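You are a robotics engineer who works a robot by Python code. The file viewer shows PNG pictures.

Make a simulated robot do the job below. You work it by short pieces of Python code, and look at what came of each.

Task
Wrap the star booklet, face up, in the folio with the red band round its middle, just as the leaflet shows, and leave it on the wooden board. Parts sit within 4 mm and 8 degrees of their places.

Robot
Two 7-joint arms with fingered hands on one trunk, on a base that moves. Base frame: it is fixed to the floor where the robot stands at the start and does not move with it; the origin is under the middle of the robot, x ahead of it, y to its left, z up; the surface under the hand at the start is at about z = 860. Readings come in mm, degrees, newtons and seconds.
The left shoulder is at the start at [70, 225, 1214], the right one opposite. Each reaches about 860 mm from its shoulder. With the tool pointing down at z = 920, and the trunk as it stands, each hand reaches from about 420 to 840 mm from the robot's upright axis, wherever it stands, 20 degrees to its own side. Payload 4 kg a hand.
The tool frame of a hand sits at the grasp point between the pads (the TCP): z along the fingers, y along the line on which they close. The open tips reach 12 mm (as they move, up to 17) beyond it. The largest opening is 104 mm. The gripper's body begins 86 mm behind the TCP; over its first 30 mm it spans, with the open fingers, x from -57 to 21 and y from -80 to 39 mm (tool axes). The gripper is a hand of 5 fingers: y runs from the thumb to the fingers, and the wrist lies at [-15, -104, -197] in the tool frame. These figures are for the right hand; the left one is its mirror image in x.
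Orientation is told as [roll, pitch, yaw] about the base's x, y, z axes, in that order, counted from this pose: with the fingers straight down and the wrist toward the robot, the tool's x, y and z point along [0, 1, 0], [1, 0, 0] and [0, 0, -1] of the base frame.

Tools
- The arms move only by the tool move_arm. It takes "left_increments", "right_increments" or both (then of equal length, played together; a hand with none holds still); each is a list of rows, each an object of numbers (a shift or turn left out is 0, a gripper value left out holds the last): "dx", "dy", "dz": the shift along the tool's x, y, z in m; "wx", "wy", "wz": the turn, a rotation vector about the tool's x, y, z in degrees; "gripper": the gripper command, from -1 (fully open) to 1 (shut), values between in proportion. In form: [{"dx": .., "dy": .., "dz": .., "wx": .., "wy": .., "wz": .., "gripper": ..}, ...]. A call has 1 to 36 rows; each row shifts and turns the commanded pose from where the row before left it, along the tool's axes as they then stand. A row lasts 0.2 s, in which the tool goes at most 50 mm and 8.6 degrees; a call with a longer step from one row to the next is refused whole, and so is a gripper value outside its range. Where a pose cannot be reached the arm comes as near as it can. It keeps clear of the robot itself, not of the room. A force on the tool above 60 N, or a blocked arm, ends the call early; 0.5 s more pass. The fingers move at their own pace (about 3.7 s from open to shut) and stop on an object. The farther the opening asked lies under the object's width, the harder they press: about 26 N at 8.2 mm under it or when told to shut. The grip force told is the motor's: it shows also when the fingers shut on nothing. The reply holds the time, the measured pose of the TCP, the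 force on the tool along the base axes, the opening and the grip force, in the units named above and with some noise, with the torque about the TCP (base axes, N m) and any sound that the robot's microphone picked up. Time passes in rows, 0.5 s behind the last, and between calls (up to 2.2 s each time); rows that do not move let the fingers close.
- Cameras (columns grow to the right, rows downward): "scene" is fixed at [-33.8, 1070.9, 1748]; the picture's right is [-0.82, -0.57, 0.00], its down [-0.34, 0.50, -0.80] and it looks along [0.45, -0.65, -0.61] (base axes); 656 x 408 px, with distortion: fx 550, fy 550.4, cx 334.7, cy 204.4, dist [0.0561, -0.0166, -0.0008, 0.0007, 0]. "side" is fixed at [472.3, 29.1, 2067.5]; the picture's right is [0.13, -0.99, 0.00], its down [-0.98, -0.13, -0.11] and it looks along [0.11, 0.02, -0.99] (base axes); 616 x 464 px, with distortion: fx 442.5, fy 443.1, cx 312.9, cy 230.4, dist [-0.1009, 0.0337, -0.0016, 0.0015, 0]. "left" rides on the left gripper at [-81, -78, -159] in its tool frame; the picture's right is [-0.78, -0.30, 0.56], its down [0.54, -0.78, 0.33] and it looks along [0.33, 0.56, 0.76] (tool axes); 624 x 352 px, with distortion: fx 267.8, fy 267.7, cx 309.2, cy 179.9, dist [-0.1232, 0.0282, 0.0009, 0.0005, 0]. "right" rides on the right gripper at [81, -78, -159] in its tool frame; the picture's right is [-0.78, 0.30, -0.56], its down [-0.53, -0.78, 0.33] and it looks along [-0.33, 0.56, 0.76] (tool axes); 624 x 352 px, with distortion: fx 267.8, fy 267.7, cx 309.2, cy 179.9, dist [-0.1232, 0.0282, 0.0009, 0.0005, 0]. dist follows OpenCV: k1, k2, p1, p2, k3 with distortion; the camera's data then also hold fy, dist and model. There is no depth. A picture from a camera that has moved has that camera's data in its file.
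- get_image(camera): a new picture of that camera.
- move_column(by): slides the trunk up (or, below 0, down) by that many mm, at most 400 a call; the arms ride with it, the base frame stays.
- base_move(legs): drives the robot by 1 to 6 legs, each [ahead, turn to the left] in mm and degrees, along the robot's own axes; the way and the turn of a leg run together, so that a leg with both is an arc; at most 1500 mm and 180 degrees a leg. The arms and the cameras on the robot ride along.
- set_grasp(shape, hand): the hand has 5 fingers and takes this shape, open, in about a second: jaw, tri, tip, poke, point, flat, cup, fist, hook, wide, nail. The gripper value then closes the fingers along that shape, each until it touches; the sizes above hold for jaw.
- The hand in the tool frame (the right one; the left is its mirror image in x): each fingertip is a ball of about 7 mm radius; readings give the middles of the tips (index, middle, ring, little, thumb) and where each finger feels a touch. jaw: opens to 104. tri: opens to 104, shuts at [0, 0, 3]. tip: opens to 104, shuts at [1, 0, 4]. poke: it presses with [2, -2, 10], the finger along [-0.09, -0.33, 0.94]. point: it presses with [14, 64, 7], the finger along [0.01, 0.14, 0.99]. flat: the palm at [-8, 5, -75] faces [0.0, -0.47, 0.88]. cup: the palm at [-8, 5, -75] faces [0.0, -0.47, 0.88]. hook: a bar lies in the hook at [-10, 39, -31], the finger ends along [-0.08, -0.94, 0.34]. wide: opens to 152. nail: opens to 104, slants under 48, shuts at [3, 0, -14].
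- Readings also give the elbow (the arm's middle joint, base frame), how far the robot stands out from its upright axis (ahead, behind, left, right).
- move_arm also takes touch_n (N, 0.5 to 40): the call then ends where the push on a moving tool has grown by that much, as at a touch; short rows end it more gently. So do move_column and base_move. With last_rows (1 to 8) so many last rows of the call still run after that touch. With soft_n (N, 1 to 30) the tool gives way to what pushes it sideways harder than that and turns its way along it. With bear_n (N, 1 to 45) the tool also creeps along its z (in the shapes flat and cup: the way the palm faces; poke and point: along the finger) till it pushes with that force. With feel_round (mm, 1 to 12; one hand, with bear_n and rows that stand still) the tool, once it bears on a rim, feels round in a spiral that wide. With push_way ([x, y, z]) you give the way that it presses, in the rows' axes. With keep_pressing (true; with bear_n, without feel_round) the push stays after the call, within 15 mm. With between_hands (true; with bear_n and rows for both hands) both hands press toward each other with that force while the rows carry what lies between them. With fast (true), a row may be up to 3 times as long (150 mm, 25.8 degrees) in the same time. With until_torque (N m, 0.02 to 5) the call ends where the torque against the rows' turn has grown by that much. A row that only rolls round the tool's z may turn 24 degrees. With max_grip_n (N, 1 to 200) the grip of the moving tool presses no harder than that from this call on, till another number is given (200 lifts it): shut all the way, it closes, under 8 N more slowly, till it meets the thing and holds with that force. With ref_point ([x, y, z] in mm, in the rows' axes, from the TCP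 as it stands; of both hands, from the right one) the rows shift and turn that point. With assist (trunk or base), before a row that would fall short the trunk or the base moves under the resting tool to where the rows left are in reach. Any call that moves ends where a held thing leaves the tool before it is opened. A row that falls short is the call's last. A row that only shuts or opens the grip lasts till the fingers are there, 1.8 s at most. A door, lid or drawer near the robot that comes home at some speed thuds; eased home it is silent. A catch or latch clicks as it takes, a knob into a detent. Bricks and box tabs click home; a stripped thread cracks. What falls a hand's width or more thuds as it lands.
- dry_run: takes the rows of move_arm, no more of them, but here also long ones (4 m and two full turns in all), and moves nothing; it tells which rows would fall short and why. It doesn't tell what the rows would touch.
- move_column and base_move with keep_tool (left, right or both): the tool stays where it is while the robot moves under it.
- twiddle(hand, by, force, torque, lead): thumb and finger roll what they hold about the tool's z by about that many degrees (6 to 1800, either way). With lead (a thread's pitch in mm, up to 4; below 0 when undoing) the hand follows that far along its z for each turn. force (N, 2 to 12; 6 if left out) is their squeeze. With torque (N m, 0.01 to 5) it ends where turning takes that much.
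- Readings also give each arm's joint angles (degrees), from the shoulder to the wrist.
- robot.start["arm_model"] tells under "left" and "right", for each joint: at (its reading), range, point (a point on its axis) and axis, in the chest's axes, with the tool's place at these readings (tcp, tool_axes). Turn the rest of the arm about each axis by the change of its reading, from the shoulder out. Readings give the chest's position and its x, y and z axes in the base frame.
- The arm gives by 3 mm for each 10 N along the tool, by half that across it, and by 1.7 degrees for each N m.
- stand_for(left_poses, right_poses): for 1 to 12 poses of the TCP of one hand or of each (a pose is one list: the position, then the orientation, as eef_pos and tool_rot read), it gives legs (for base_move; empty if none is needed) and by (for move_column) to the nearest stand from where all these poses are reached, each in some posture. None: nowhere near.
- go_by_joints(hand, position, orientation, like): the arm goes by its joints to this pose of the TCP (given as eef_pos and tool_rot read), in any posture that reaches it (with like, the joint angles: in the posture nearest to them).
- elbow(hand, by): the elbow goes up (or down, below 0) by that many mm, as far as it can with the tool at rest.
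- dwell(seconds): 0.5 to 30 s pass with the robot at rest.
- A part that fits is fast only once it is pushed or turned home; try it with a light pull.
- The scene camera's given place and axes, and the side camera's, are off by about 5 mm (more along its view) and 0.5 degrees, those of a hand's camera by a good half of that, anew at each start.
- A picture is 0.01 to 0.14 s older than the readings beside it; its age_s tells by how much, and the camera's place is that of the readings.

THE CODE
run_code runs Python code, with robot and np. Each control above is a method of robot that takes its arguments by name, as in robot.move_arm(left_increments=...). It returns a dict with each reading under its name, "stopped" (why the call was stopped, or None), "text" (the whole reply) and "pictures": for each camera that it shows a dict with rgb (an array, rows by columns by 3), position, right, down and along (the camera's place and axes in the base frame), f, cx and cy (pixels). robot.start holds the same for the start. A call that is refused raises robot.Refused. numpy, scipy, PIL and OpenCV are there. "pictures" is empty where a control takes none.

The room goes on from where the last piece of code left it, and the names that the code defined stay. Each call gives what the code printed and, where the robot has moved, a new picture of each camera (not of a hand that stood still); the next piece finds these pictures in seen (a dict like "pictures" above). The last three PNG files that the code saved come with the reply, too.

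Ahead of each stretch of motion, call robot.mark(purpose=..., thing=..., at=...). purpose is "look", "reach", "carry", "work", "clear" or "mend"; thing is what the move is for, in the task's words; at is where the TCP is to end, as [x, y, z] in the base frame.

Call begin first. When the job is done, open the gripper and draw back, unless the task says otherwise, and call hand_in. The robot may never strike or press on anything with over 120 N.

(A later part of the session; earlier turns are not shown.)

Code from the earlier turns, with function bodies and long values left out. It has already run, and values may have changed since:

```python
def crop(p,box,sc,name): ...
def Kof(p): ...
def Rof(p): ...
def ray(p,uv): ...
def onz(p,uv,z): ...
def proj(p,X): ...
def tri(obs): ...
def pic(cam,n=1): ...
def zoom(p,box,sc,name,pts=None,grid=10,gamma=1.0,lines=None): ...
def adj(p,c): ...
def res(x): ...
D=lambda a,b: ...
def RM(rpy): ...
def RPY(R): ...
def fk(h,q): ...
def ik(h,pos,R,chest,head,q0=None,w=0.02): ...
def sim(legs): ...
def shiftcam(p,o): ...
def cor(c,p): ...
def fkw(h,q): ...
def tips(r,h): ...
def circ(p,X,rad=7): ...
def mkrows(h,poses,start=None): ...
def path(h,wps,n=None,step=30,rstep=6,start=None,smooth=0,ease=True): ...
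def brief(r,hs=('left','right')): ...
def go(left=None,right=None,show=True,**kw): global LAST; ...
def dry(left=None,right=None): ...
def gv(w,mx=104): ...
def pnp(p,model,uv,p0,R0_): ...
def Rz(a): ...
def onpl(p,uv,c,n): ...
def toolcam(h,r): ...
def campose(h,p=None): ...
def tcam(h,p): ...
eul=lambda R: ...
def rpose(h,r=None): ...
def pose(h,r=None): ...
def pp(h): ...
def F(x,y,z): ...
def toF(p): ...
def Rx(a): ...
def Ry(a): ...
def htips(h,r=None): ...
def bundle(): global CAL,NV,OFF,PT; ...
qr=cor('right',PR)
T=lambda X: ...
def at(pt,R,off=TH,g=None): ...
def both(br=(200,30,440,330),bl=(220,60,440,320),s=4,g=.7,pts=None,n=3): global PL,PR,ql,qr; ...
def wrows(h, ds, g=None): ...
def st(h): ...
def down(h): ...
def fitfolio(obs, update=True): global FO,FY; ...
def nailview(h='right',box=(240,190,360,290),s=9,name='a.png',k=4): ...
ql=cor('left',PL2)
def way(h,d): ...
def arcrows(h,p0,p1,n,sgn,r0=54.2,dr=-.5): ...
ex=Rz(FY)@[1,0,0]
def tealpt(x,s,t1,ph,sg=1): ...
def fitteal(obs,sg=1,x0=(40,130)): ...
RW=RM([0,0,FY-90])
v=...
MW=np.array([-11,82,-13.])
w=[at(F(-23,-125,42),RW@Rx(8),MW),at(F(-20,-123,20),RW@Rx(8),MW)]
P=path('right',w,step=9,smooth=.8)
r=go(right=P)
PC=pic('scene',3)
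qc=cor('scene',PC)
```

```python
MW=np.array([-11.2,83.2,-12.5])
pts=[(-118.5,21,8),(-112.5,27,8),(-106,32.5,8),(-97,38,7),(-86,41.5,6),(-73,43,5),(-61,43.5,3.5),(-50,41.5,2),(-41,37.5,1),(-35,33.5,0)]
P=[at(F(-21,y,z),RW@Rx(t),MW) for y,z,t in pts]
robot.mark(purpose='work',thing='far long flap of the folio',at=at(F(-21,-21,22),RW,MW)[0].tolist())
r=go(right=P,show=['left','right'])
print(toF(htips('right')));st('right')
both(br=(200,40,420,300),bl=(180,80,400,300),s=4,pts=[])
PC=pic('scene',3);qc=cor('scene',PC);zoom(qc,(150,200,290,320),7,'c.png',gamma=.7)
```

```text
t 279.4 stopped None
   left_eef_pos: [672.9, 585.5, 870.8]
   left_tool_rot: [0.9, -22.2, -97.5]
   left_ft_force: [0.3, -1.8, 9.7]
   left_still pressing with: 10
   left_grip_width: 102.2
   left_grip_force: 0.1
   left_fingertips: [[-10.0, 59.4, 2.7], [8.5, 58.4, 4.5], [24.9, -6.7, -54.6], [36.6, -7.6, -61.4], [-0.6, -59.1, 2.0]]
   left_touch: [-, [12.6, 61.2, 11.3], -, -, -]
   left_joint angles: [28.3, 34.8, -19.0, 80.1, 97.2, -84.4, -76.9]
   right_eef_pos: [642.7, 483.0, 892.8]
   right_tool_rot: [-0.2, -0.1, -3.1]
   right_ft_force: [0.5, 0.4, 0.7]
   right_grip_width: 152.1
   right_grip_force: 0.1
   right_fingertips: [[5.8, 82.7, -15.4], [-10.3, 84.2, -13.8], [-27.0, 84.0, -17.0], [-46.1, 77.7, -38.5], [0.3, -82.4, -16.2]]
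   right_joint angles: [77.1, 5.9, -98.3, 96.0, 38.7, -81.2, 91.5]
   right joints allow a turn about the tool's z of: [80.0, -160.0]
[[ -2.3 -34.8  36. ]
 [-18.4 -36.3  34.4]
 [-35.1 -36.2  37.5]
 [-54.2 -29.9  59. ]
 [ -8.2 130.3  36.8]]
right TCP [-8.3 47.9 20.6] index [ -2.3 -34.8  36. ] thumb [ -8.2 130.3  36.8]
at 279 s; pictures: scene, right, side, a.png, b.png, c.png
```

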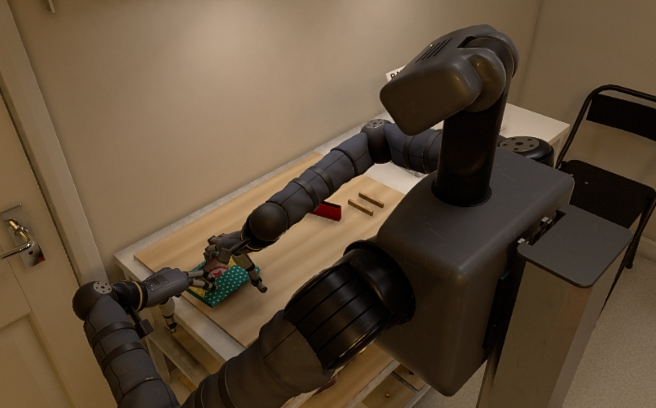

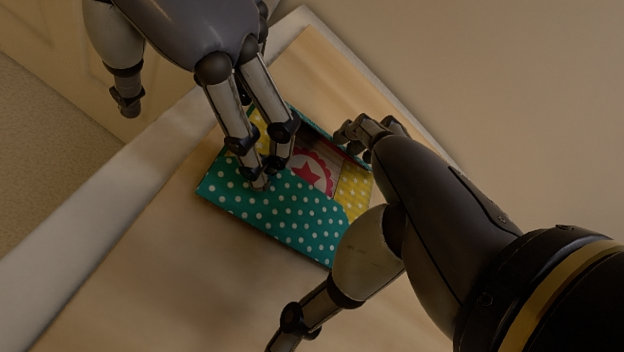

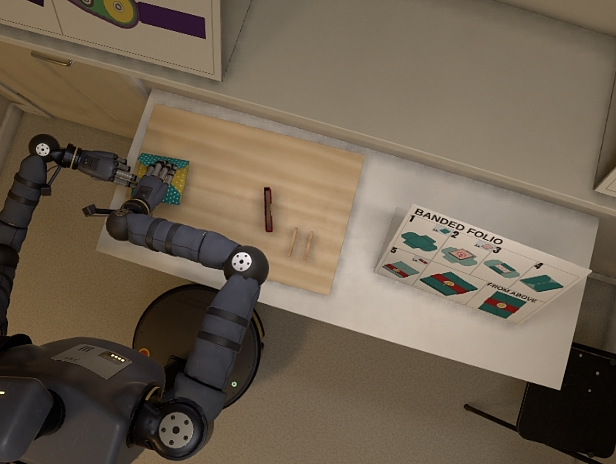

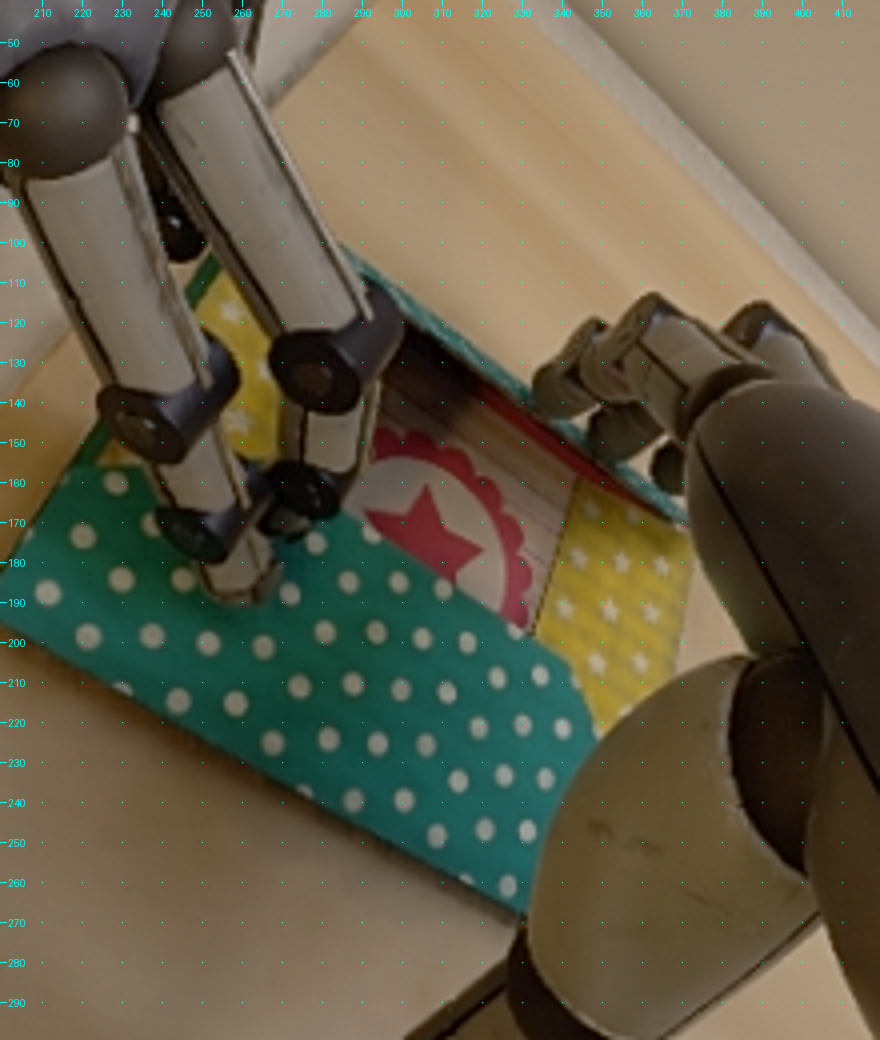

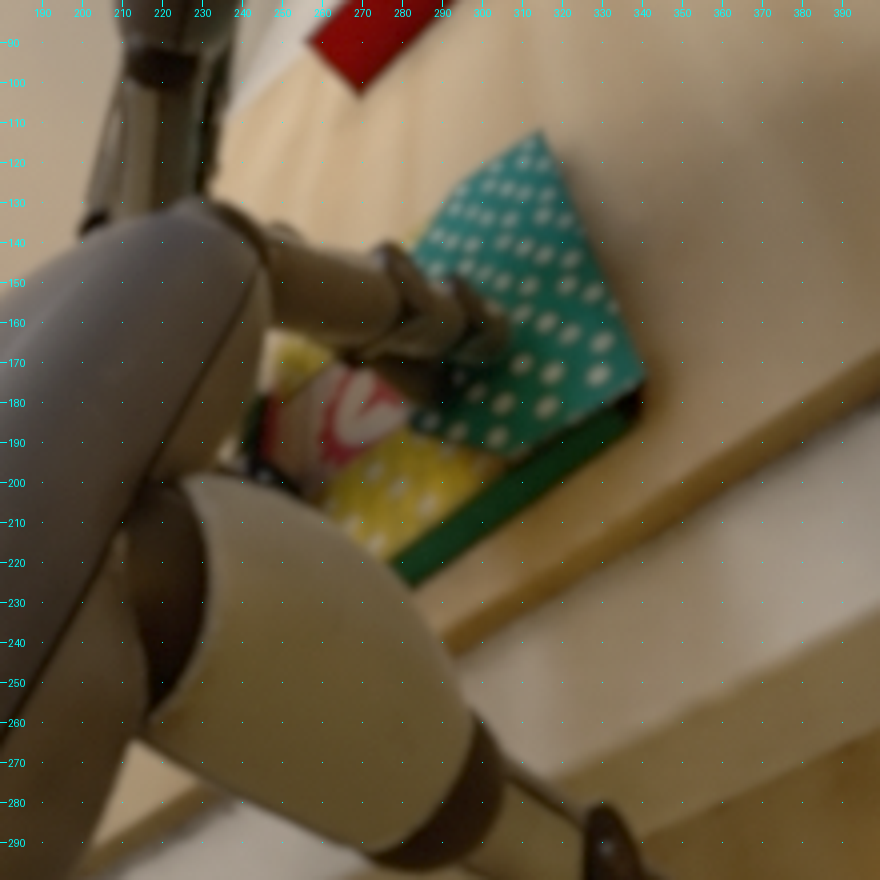

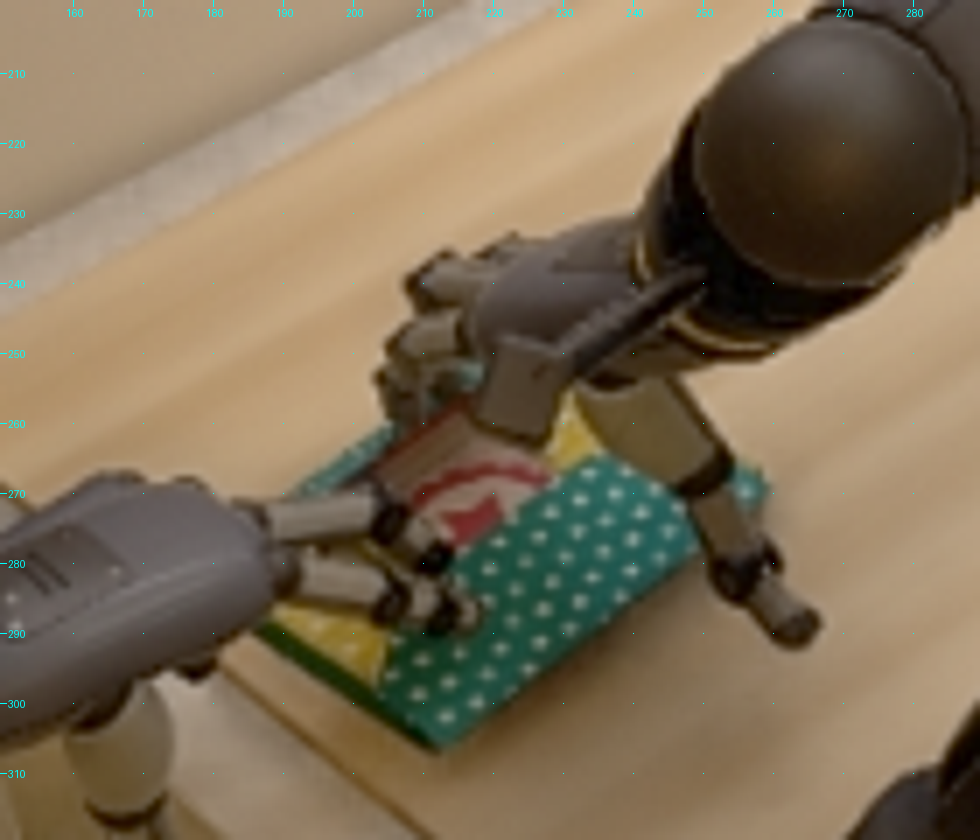

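```python
pts=[(-30,30),(-25.5,26.5),(-22,23.5),(-19.5,21),(-17.5,18.5),(-15.5,16),(-14,13.5)]
P=[at(F(-20,y,z),RW,MW) for y,z in pts]
r=go(right=mkrows('right',P)+[{'dx':0.}]*3,touch_n=7,show=['left','right'])
print(toF(htips('right')));st('right')
both(br=(180,60,400,300),bl=(180,80,400,300),s=4.5,pts=[])
PS=pic('side',3);qs=cor('side',PS);zoom(qs,(110,135,210,225),10,'c.png',gamma=.7)
```

```text
t 282.0 stopped None
   left_eef_pos: [673.1, 585.2, 869.0]
   left_tool_rot: [0.9, -22.2, -97.6]
   left_ft_force: [-0.1, 0.0, 9.6]
   left_mean force: [0.44, -0.42, 9.4]
   left_still pressing with: 10
   left_grip_width: 102.2
   left_grip_force: 0.2
   left_fingertips: [[-10.0, 59.4, 2.7], [7.5, 59.0, 4.4], [24.9, -6.7, -54.6], [36.6, -7.6, -61.4], [-0.6, -59.1, 2.0]]
   left_touch: [-, [12.1, 61.9, 11.5], -, -, -]
   left_joint angles: [28.4, 34.8, -19.1, 79.9, 97.2, -84.5, -77.1]
   right_eef_pos: [623.5, 485.8, 875.4]
   right_tool_rot: [-0.1, -1.0, -3.1]
   right_ft_force: [4.2, -0.3, 5.0]
   right_mean force: [3.62, -0.27, 4.88]
   right_grip_width: 152.1
   right_grip_force: 0.0
   right_fingertips: [[5.9, 81.5, -14.1], [-10.3, 84.2, -13.8], [-27.0, 84.0, -17.0], [-46.1, 77.7, -38.5], [0.3, -82.4, -16.2]]
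   right_touch: [[5.9, 80.9, -8.3], [-9.9, 87.1, -7.0], -, -, -]
   right_joint angles: [74.9, 6.3, -100.0, 98.9, 34.9, -82.7, 94.8]
   right joints allow a turn about the tool's z of: [90.0, -70.0]
[[ -1.3 -15.5  19.7]
 [-17.5 -18.3  19.5]
 [-34.2 -18.1  22.7]
 [-53.3 -11.5  44.1]
 [ -7.5 148.4  19.3]]
right TCP [-7.5 65.8  4.4] index [ -1.3 -15.5  19.7] thumb [ -7.5 148.4  19.3]
  touch [array([ -1.3, -15. ,  13.9]), array([-17.1, -21.3,  12.7]), None, None, None]
at 282 s; pictures: scene, right, side, a.png, b.png, c.png
```

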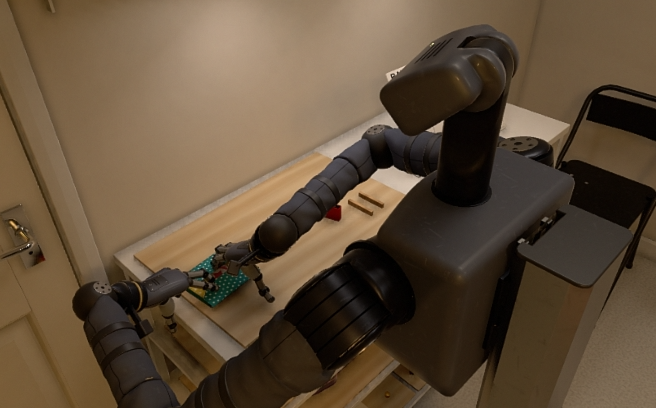

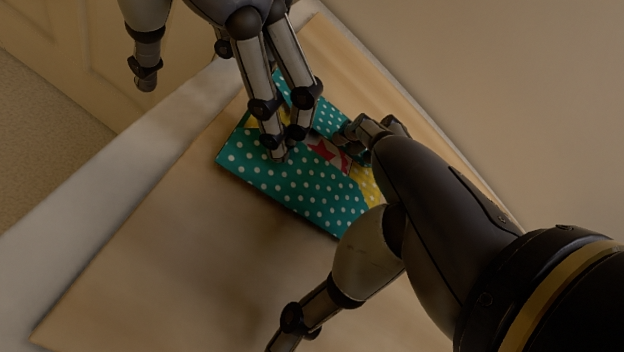

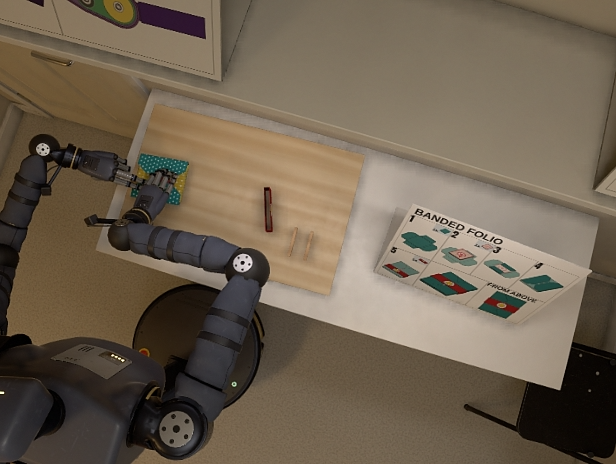

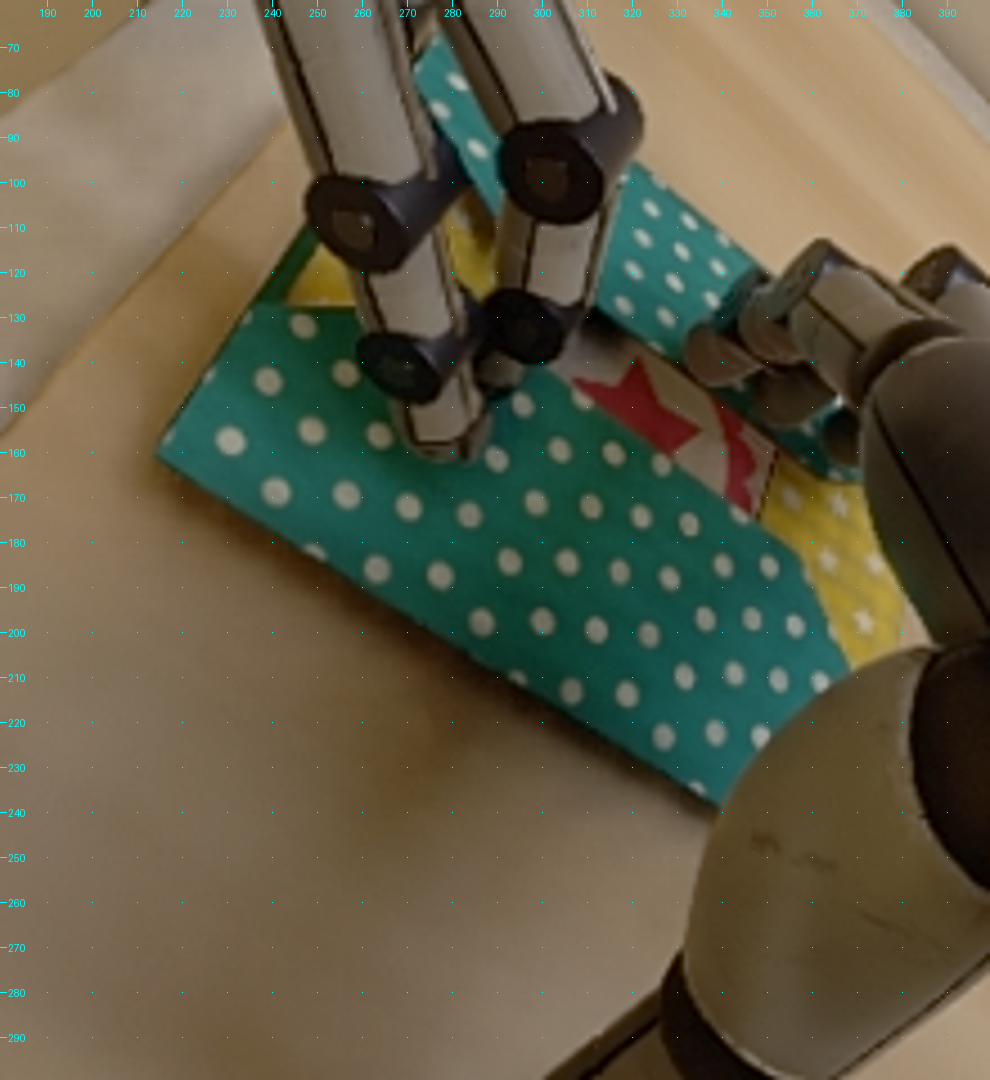

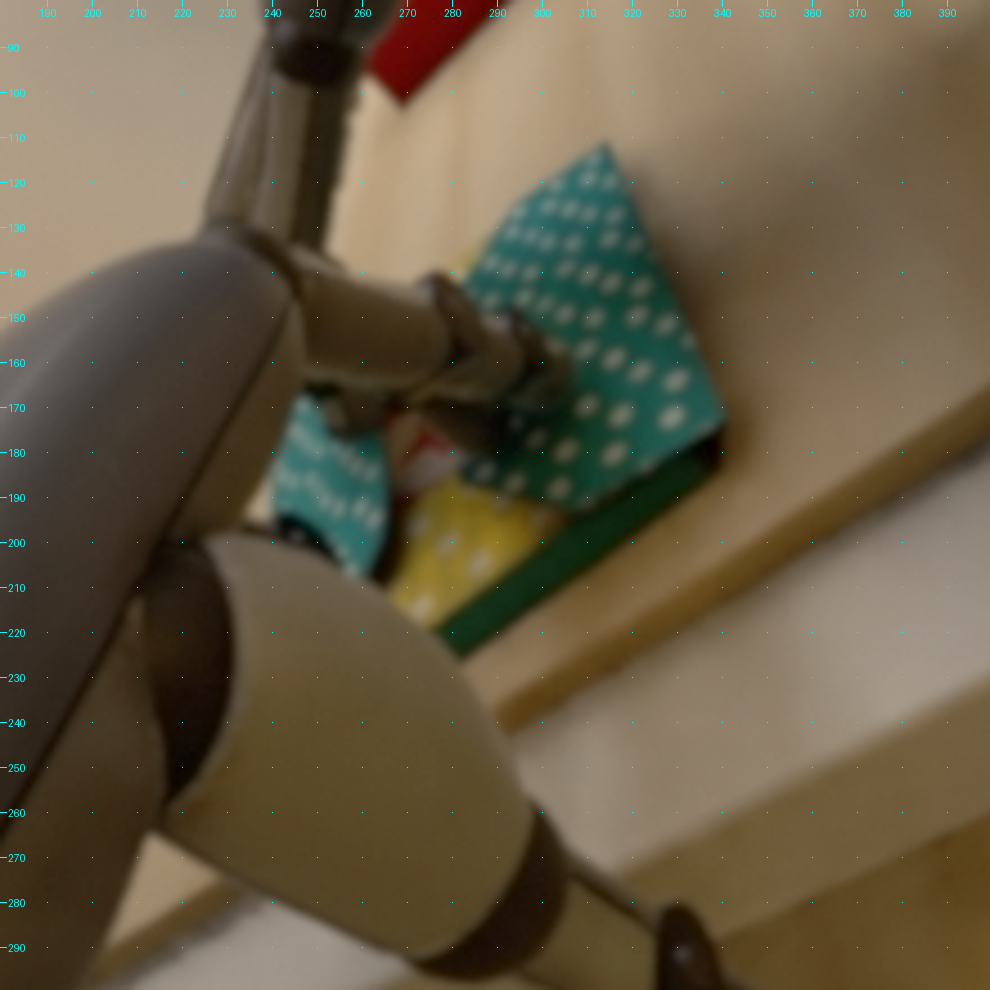

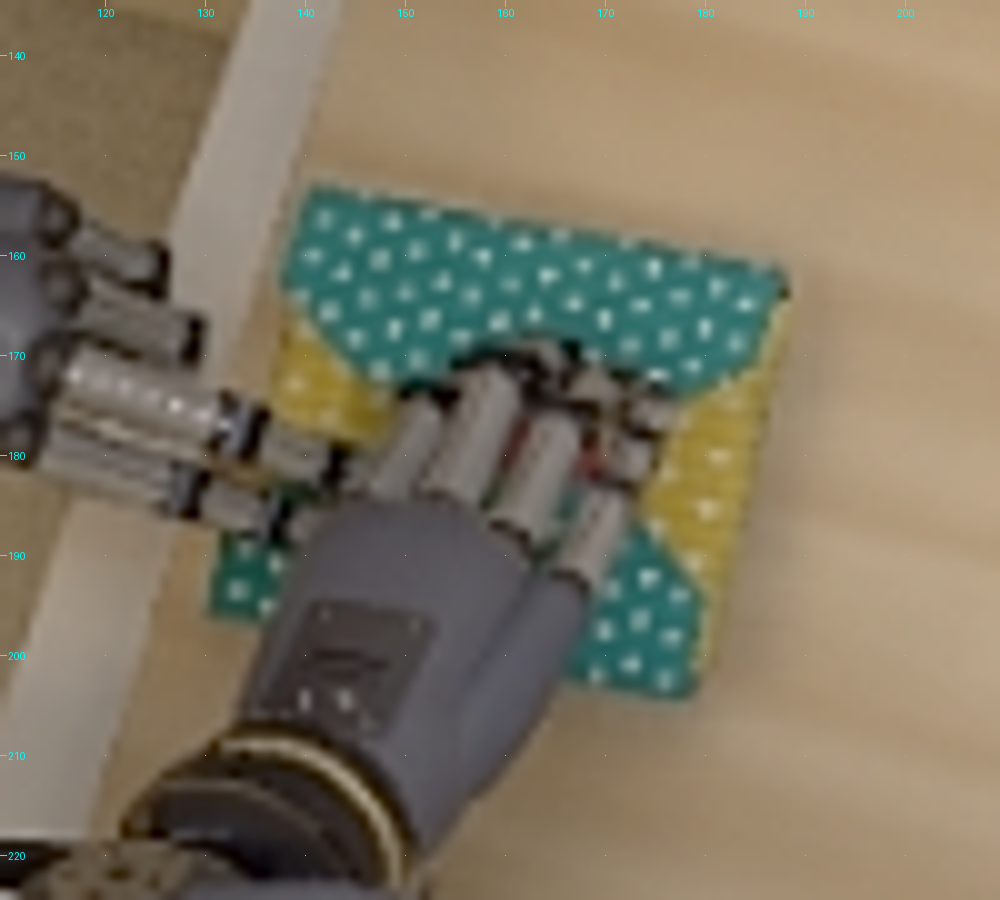

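```python
def lplane(q,a,b):
    o,d1=ray(q,a);_,d2=ray(q,b);n=np.cross(d1,d2);return o,n/np.linalg.norm(n)
o,n=lplane(qr,(310,127),(352,159))
for uv in [(265.5,185),(265,201)]: print('far',toF(onpl(ql,uv,o,n)))
o,n=lplane(qr,(298,140),(357,182))
print('near',toF(onpl(ql,(281,185),o,n)))
for z in (12,14,16):
    print(z,[toF(onz(qr,uv,870+z))[:2] for uv in [(310,127),(352,159),(364,166),(298,140),(357,182.5)]])
print('ohNL',toF(tri([(qr,(214.5,160.5)),(ql,(341,172.5))])[0]),'n1',toF(tri([(qr,(235,127.5)),(ql,(307,193))])[0]))
for uv in [(140.5,153),(188,161.5),(179,204.5),(130,195.5)]: print(toF(onz(qs,uv,877)))
print(toF(htips('left')));st('left')
zoom(qr,(260,100,380,200),10,'a.png',gamma=.6,pts=htips('left')[:2]);zoom(ql,(235,140,345,225),10,'b.png',gamma=.6,pts=htips('left')[:2])
```

```text
far [-40.9 -41.7 -14.2]
far [-42.4 -60.8 -32.2]
near [15.2 -2.5  1.6]
12 [array([ 24.7, -12.9]), array([-24.5, -13.6]), array([-39.4, -16.3]), array([29.4,  7.5]), array([-36.,   6.])]
14 [array([ 25.3, -10.7]), array([-23.1, -11.5]), array([-37.9, -14.1]), array([30.1,  9.4]), array([-34.5,   7.9])]
16 [array([26. , -8.6]), array([-21.8,  -9.4]), array([-36.4, -11.9]), array([30.7, 11.3]), array([-33. ,   9.8])]
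ohNL [73.7 62.8  9.6] n1 [74.7 33.8 13.4]
[ 74.2 -61.5   7. ]
[-65.3 -62.6   7. ]
[-68.3  59.7   7. ]
[74.  61.6  7. ]
[[ 38.9  37.8  20.6]
 [ 37.5  20.3  19.1]
 [119.2  -2.4  49.3]
 [121.7 -14.3  55.3]
 [148.   20.3 -23.2]]
left TCP [94.1 23.7  0.9] index [38.9 37.8 20.6] thumb [148.   20.3 -23.2]
  touch [None, array([31.8, 16. , 13.7]), None, None, None]
at 282 s; pictures: a.png, b.png
```

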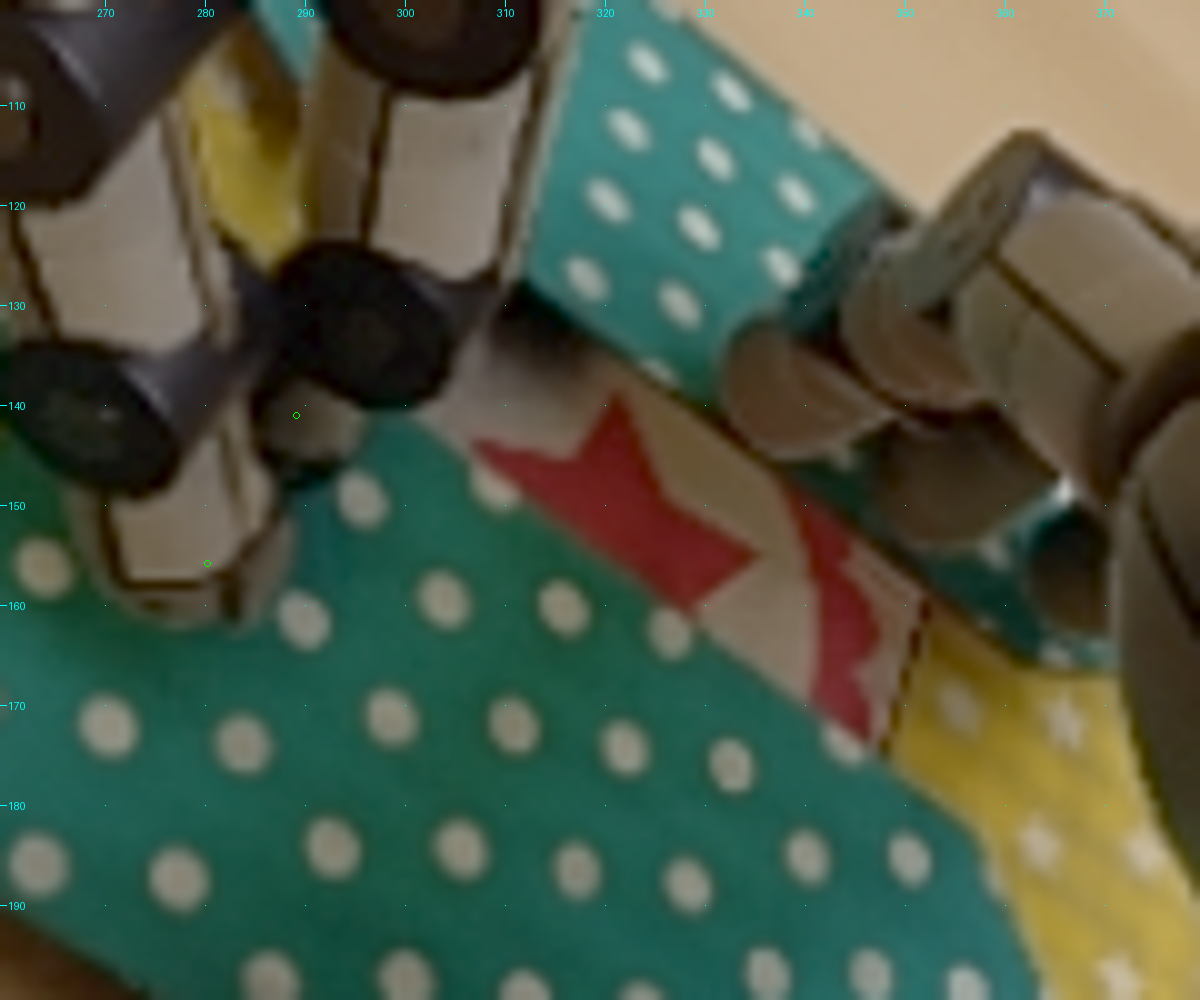

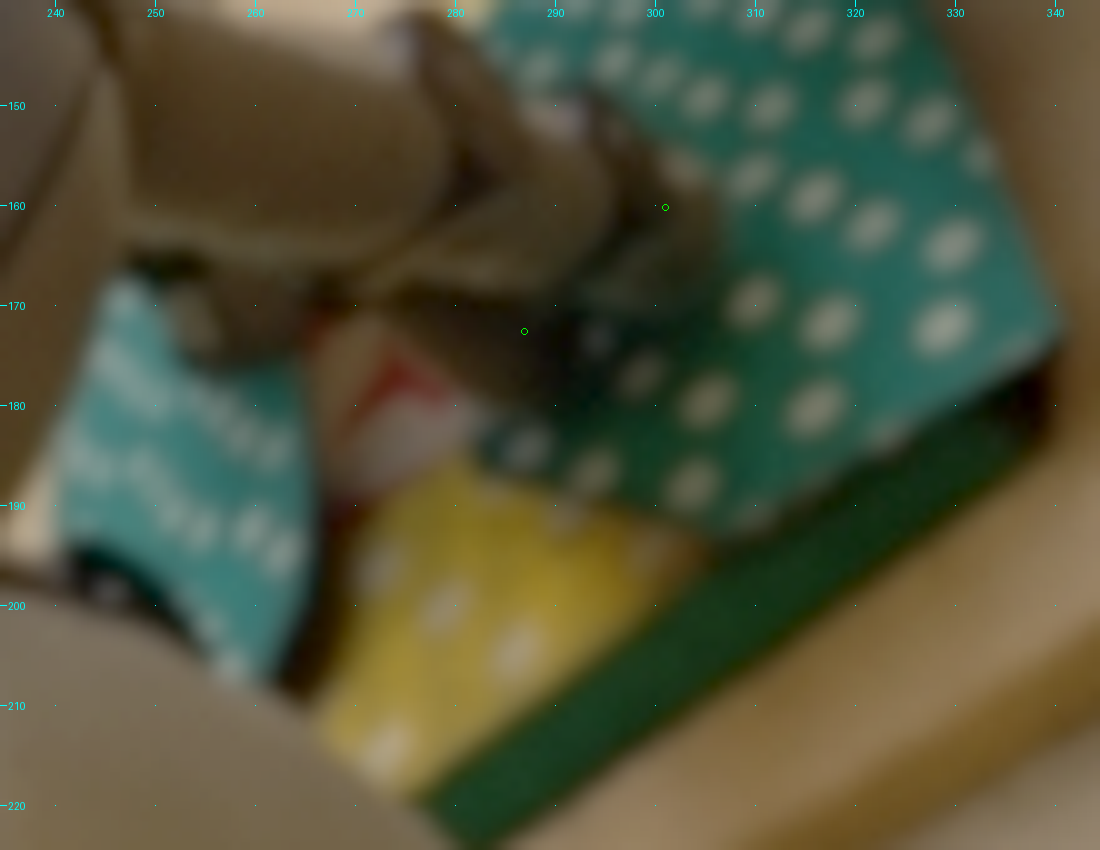

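```python
def wz(w): return float(np.interp(w,[90,104,133,152],[4,3,-7,-13.5]))
def wy(w): return w/2+7.3
wp=[(-23,23,152),(-36,24.5,148),(-52,24,143),(-65,21,138),(-71.5,15.5,134),(-72.5,10,134)]
P=[at(F(-8,y,z),RW,np.array([0,wy(w),wz(w)]),gv(w,152)) for y,z,w in wp]
robot.mark(purpose='reach',thing='creases of the long flaps',at=P[-1][0].tolist())
r=go(right=mkrows('right',P)+[{'dx':0.}],max_grip_n=12,show=['left','right'])
print(toF(htips('right')));st('right')
both(br=(140,60,420,350),bl=(180,80,400,300),s=4,pts=[])
PC=pic('scene',3);qc=cor('scene',PC);zoom(qc,(150,200,290,320),7,'c.png',gamma=.7)
```

```text
t 283.9 stopped None
   left_eef_pos: [673.1, 585.2, 868.9]
   left_tool_rot: [0.9, -22.2, -97.7]
   left_ft_force: [-0.8, -0.6, 8.6]
   left_still pressing with: 10
   left_grip_width: 102.1
   left_grip_force: 0.1
   left_fingertips: [[-10.0, 59.4, 2.7], [9.5, 58.9, 4.2], [24.9, -6.7, -54.6], [36.6, -7.6, -61.4], [-0.6, -59.1, 2.0]]
   left_touch: [-, [11.7, 60.5, 11.2], -, -, -]
   left_joint angles: [28.4, 34.8, -19.1, 79.8, 97.2, -84.5, -77.3]
   right_eef_pos: [685.8, 480.1, 871.1]
   right_tool_rot: [0.0, 1.0, -3.4]
   right_ft_force: [0.8, 0.2, 0.4]
   right_grip_width: 139.2
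   right_grip_force: 4.7
   right_fingertips: [[5.2, 74.9, -9.6], [-10.6, 76.9, -8.4], [-26.9, 73.4, -9.1], [-43.9, 69.1, -28.4], [0.4, -71.9, -5.0]]
   right_touch: [[6.1, 68.5, -6.0], -, [-26.9, 68.8, -7.0], -, -]
   right_joint angles: [75.4, 4.1, -97.9, 84.7, 39.7, -74.3, 85.5]
   right joints allow a turn about the tool's z of: [60.0, -130.0]
[[ -4.1 -70.5   8.8]
 [-20.  -72.4   7.5]
 [-36.2 -68.9   8.3]
 [-53.3 -64.9  27.6]
 [ -8.4  76.4   6.8]]
right TCP [-9.1  4.5  0.7] index [ -4.2 -70.7   9.1] thumb [-7.6 76.1  7.1]
  touch [array([ -2.4, -64. ,   6. ]), None, array([-35.4, -64.2,   6.9]), None, None]
at 285 s; pictures: scene, right, side, a.png, b.png, c.png
```

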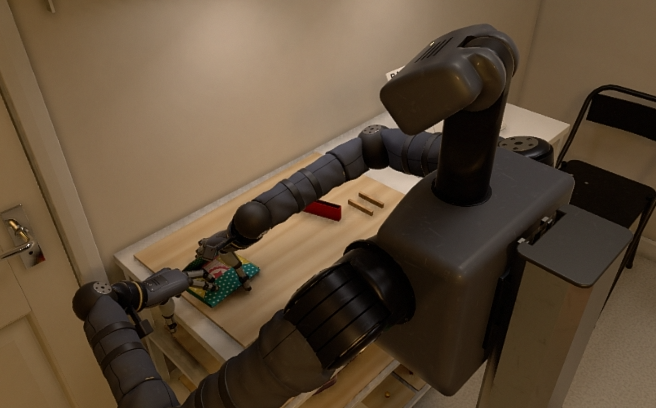

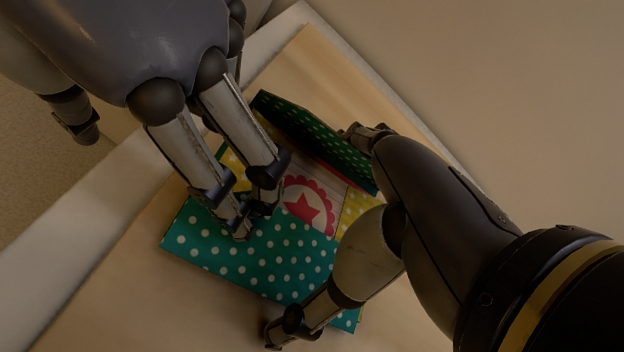

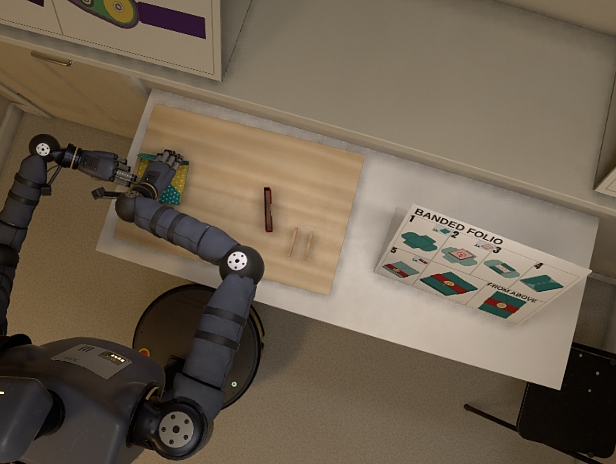

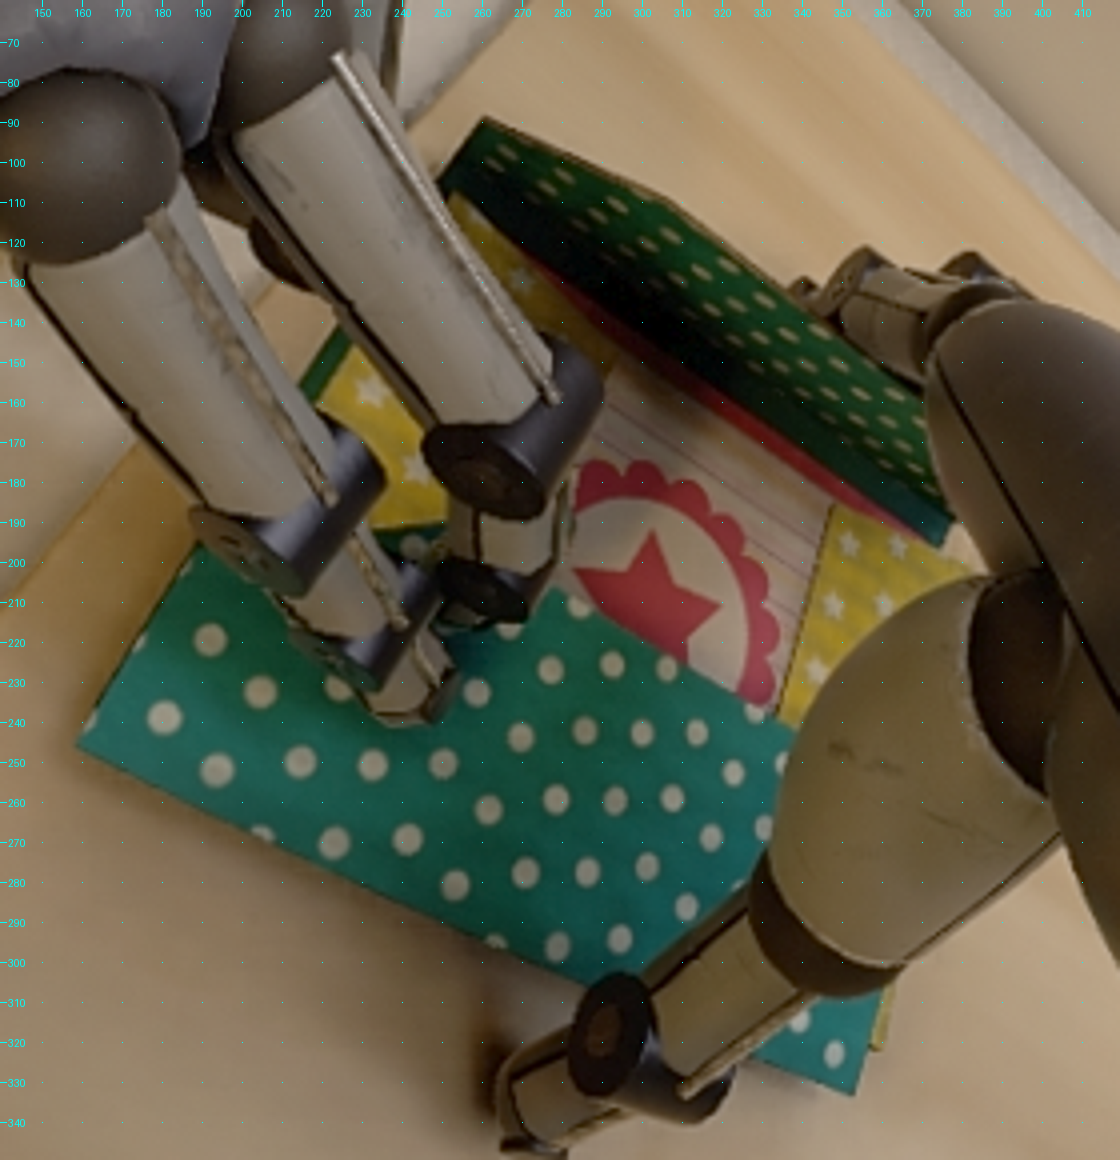

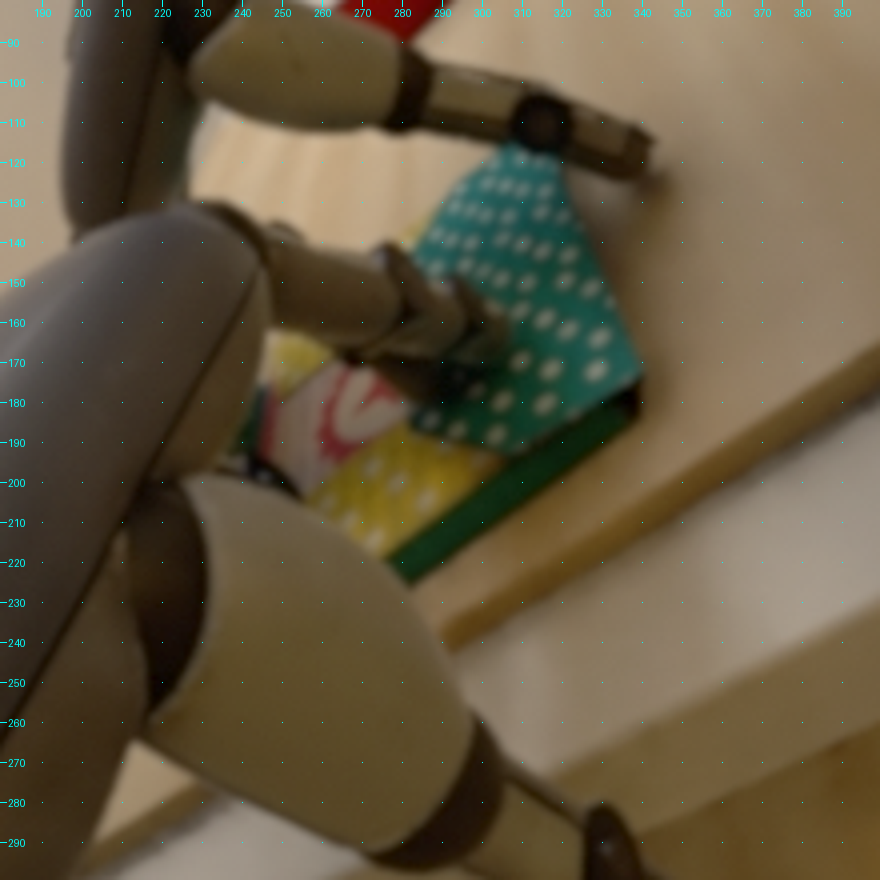

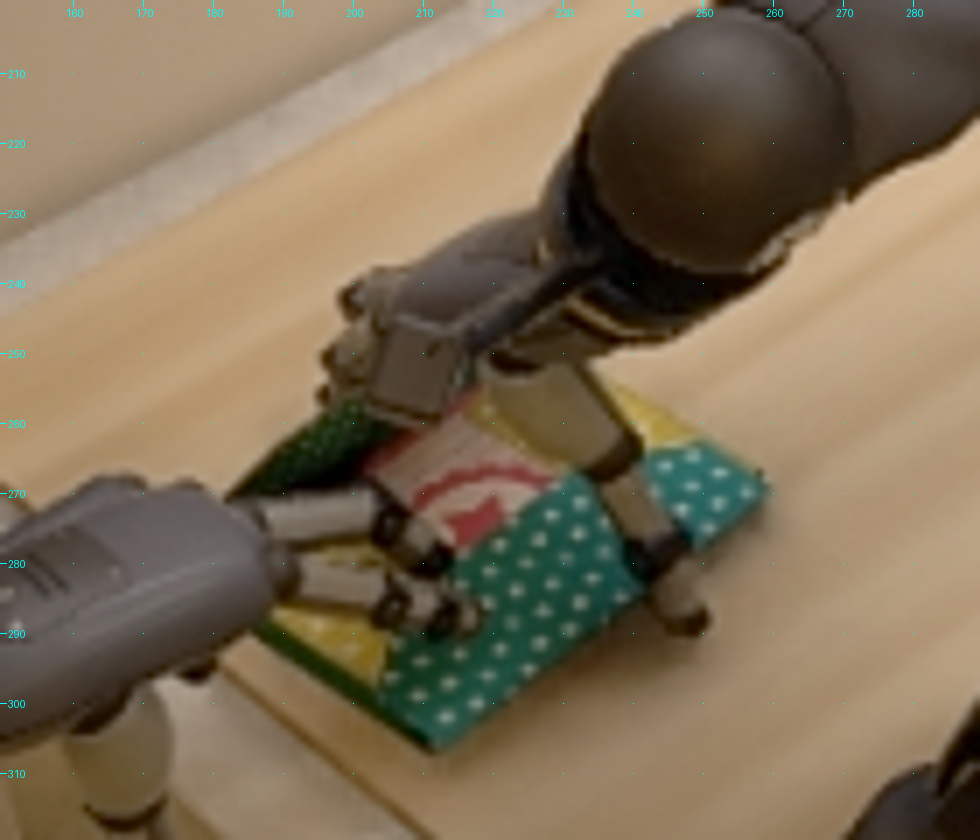

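```python
_=fitteal([(qr,(70,30.7),(260.5,88.5)),(qr,(40,54.2),(307,109)),(qr,(70,0),(249,106)),(qr,(-70,0),(377,190)),(qr,(-70,None),(375,195.5))],sg=-1,x0=(30,115))
robot.mark(purpose='work',thing='creases of the long flaps',at=F(-8,2,14).tolist())
r=go(left=[{'dx':0.}]*3,bear_n=2.5,push_way=down('left'),keep_pressing=True)
rows=wrows('right',[[0,-.5,2.5],[0,-.5,2],[0,-.5,1.5],[0,0,1.2]])
for rw,w in zip(rows,[130,126,122,118]): rw['gripper']=gv(w,152)
r=go(right=rows+[{'dx':0.}]*2,max_grip_n=12,show=['left','right'])
print(toF(htips('right')));st('right');st('left')
both(br=(140,60,420,350),bl=(180,80,400,300),s=4,pts=[])
```

```text
spine,flap [-35.1 112. ] offs [ 3.  -3.4  1.2] res 6.2
t 285.6 stopped None
   left_eef_pos: [671.8, 585.2, 872.3]
   left_tool_rot: [0.6, -21.7, -97.5]
   left_ft_force: [0.4, -1.8, 5.0]
   left_mean force: [-0.19, -1.78, 6.47]
   left_still pressing with: 2.5
   left_grip_width: 101.8
   left_grip_force: 0.0
   left_fingertips: [[-10.0, 59.4, 2.7], [9.0, 58.5, 4.2], [24.9, -6.7, -54.6], [36.6, -7.6, -61.4], [-0.6, -59.1, 2.0]]
   left_touch: [-, [12.8, 60.7, 12.1], -, -, -]
   left_joint angles: [28.5, 34.9, -19.3, 80.4, 96.9, -84.6, -76.5]
   left joints allow a turn about the tool's z of: [110.0, -150.0]
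t 287.3 stopped None
   left_eef_pos: [670.8, 586.8, 871.0]
   left_tool_rot: [0.4, -21.1, -97.5]
   left_ft_force: [-0.7, 0.2, 3.5]
   left_mean force: [-0.81, 0.27, 2.67]
   left_still pressing with: 2.5
   left_grip_width: 101.7
   left_grip_force: 0.1
   left_fingertips: [[-10.0, 59.4, 2.7], [8.5, 57.1, 3.9], [24.9, -6.7, -54.6], [36.6, -7.6, -61.4], [-0.6, -59.1, 2.0]]
   left_touch: [-, [11.7, 58.6, 11.6], -, -, -]
   left_joint angles: [28.6, 35.0, -19.4, 80.6, 96.6, -84.7, -76.1]
   right_eef_pos: [686.9, 480.2, 879.4]
   right_tool_rot: [0.1, 1.1, -3.5]
   right_ft_force: [1.5, -0.9, 1.7]
   right_mean force: [0.66, -0.04, 1.15]
   right_grip_width: 124.3
   right_grip_force: 5.4
   right_fingertips: [[5.8, 68.0, -3.0], [-11.4, 69.3, -3.2], [-26.3, 70.1, -5.8], [-42.8, 61.7, -21.4], [1.1, -66.3, -2.3]]
   right_touch: [[5.9, 63.5, -0.5], [-10.9, 63.7, -0.2], -, -, [0.5, -61.3, 1.4]]
   right_joint angles: [76.0, 4.2, -97.2, 85.0, 40.4, -74.9, 85.0]
   right joints allow a turn about the tool's z of: [70.0, -130.0]
[[ -4.3 -65.    8.8]
 [-21.5 -66.3   8.9]
 [-36.4 -67.1  11.4]
 [-52.9 -58.9  27.1]
 [ -8.4  69.3  10.6]]
right TCP [-9.8  3.   7.1] index [ -4.3 -65.1   8.8] thumb [-8.4 69.2 10.6]
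  touch [array([ -4.2, -60.5,   6.4]), array([-21. , -60.7,   6. ]), None, None, array([-9. , 64.3,  6.8])]
left TCP [94.3 24.2  0.8] index [38.8 38.2 19.6] thumb [148.6  20.8 -22.3]
  touch [None, array([34.8, 16.7, 11.1]), None, None, None]
at 287 s; pictures: scene, right, side, a.png, b.png
```

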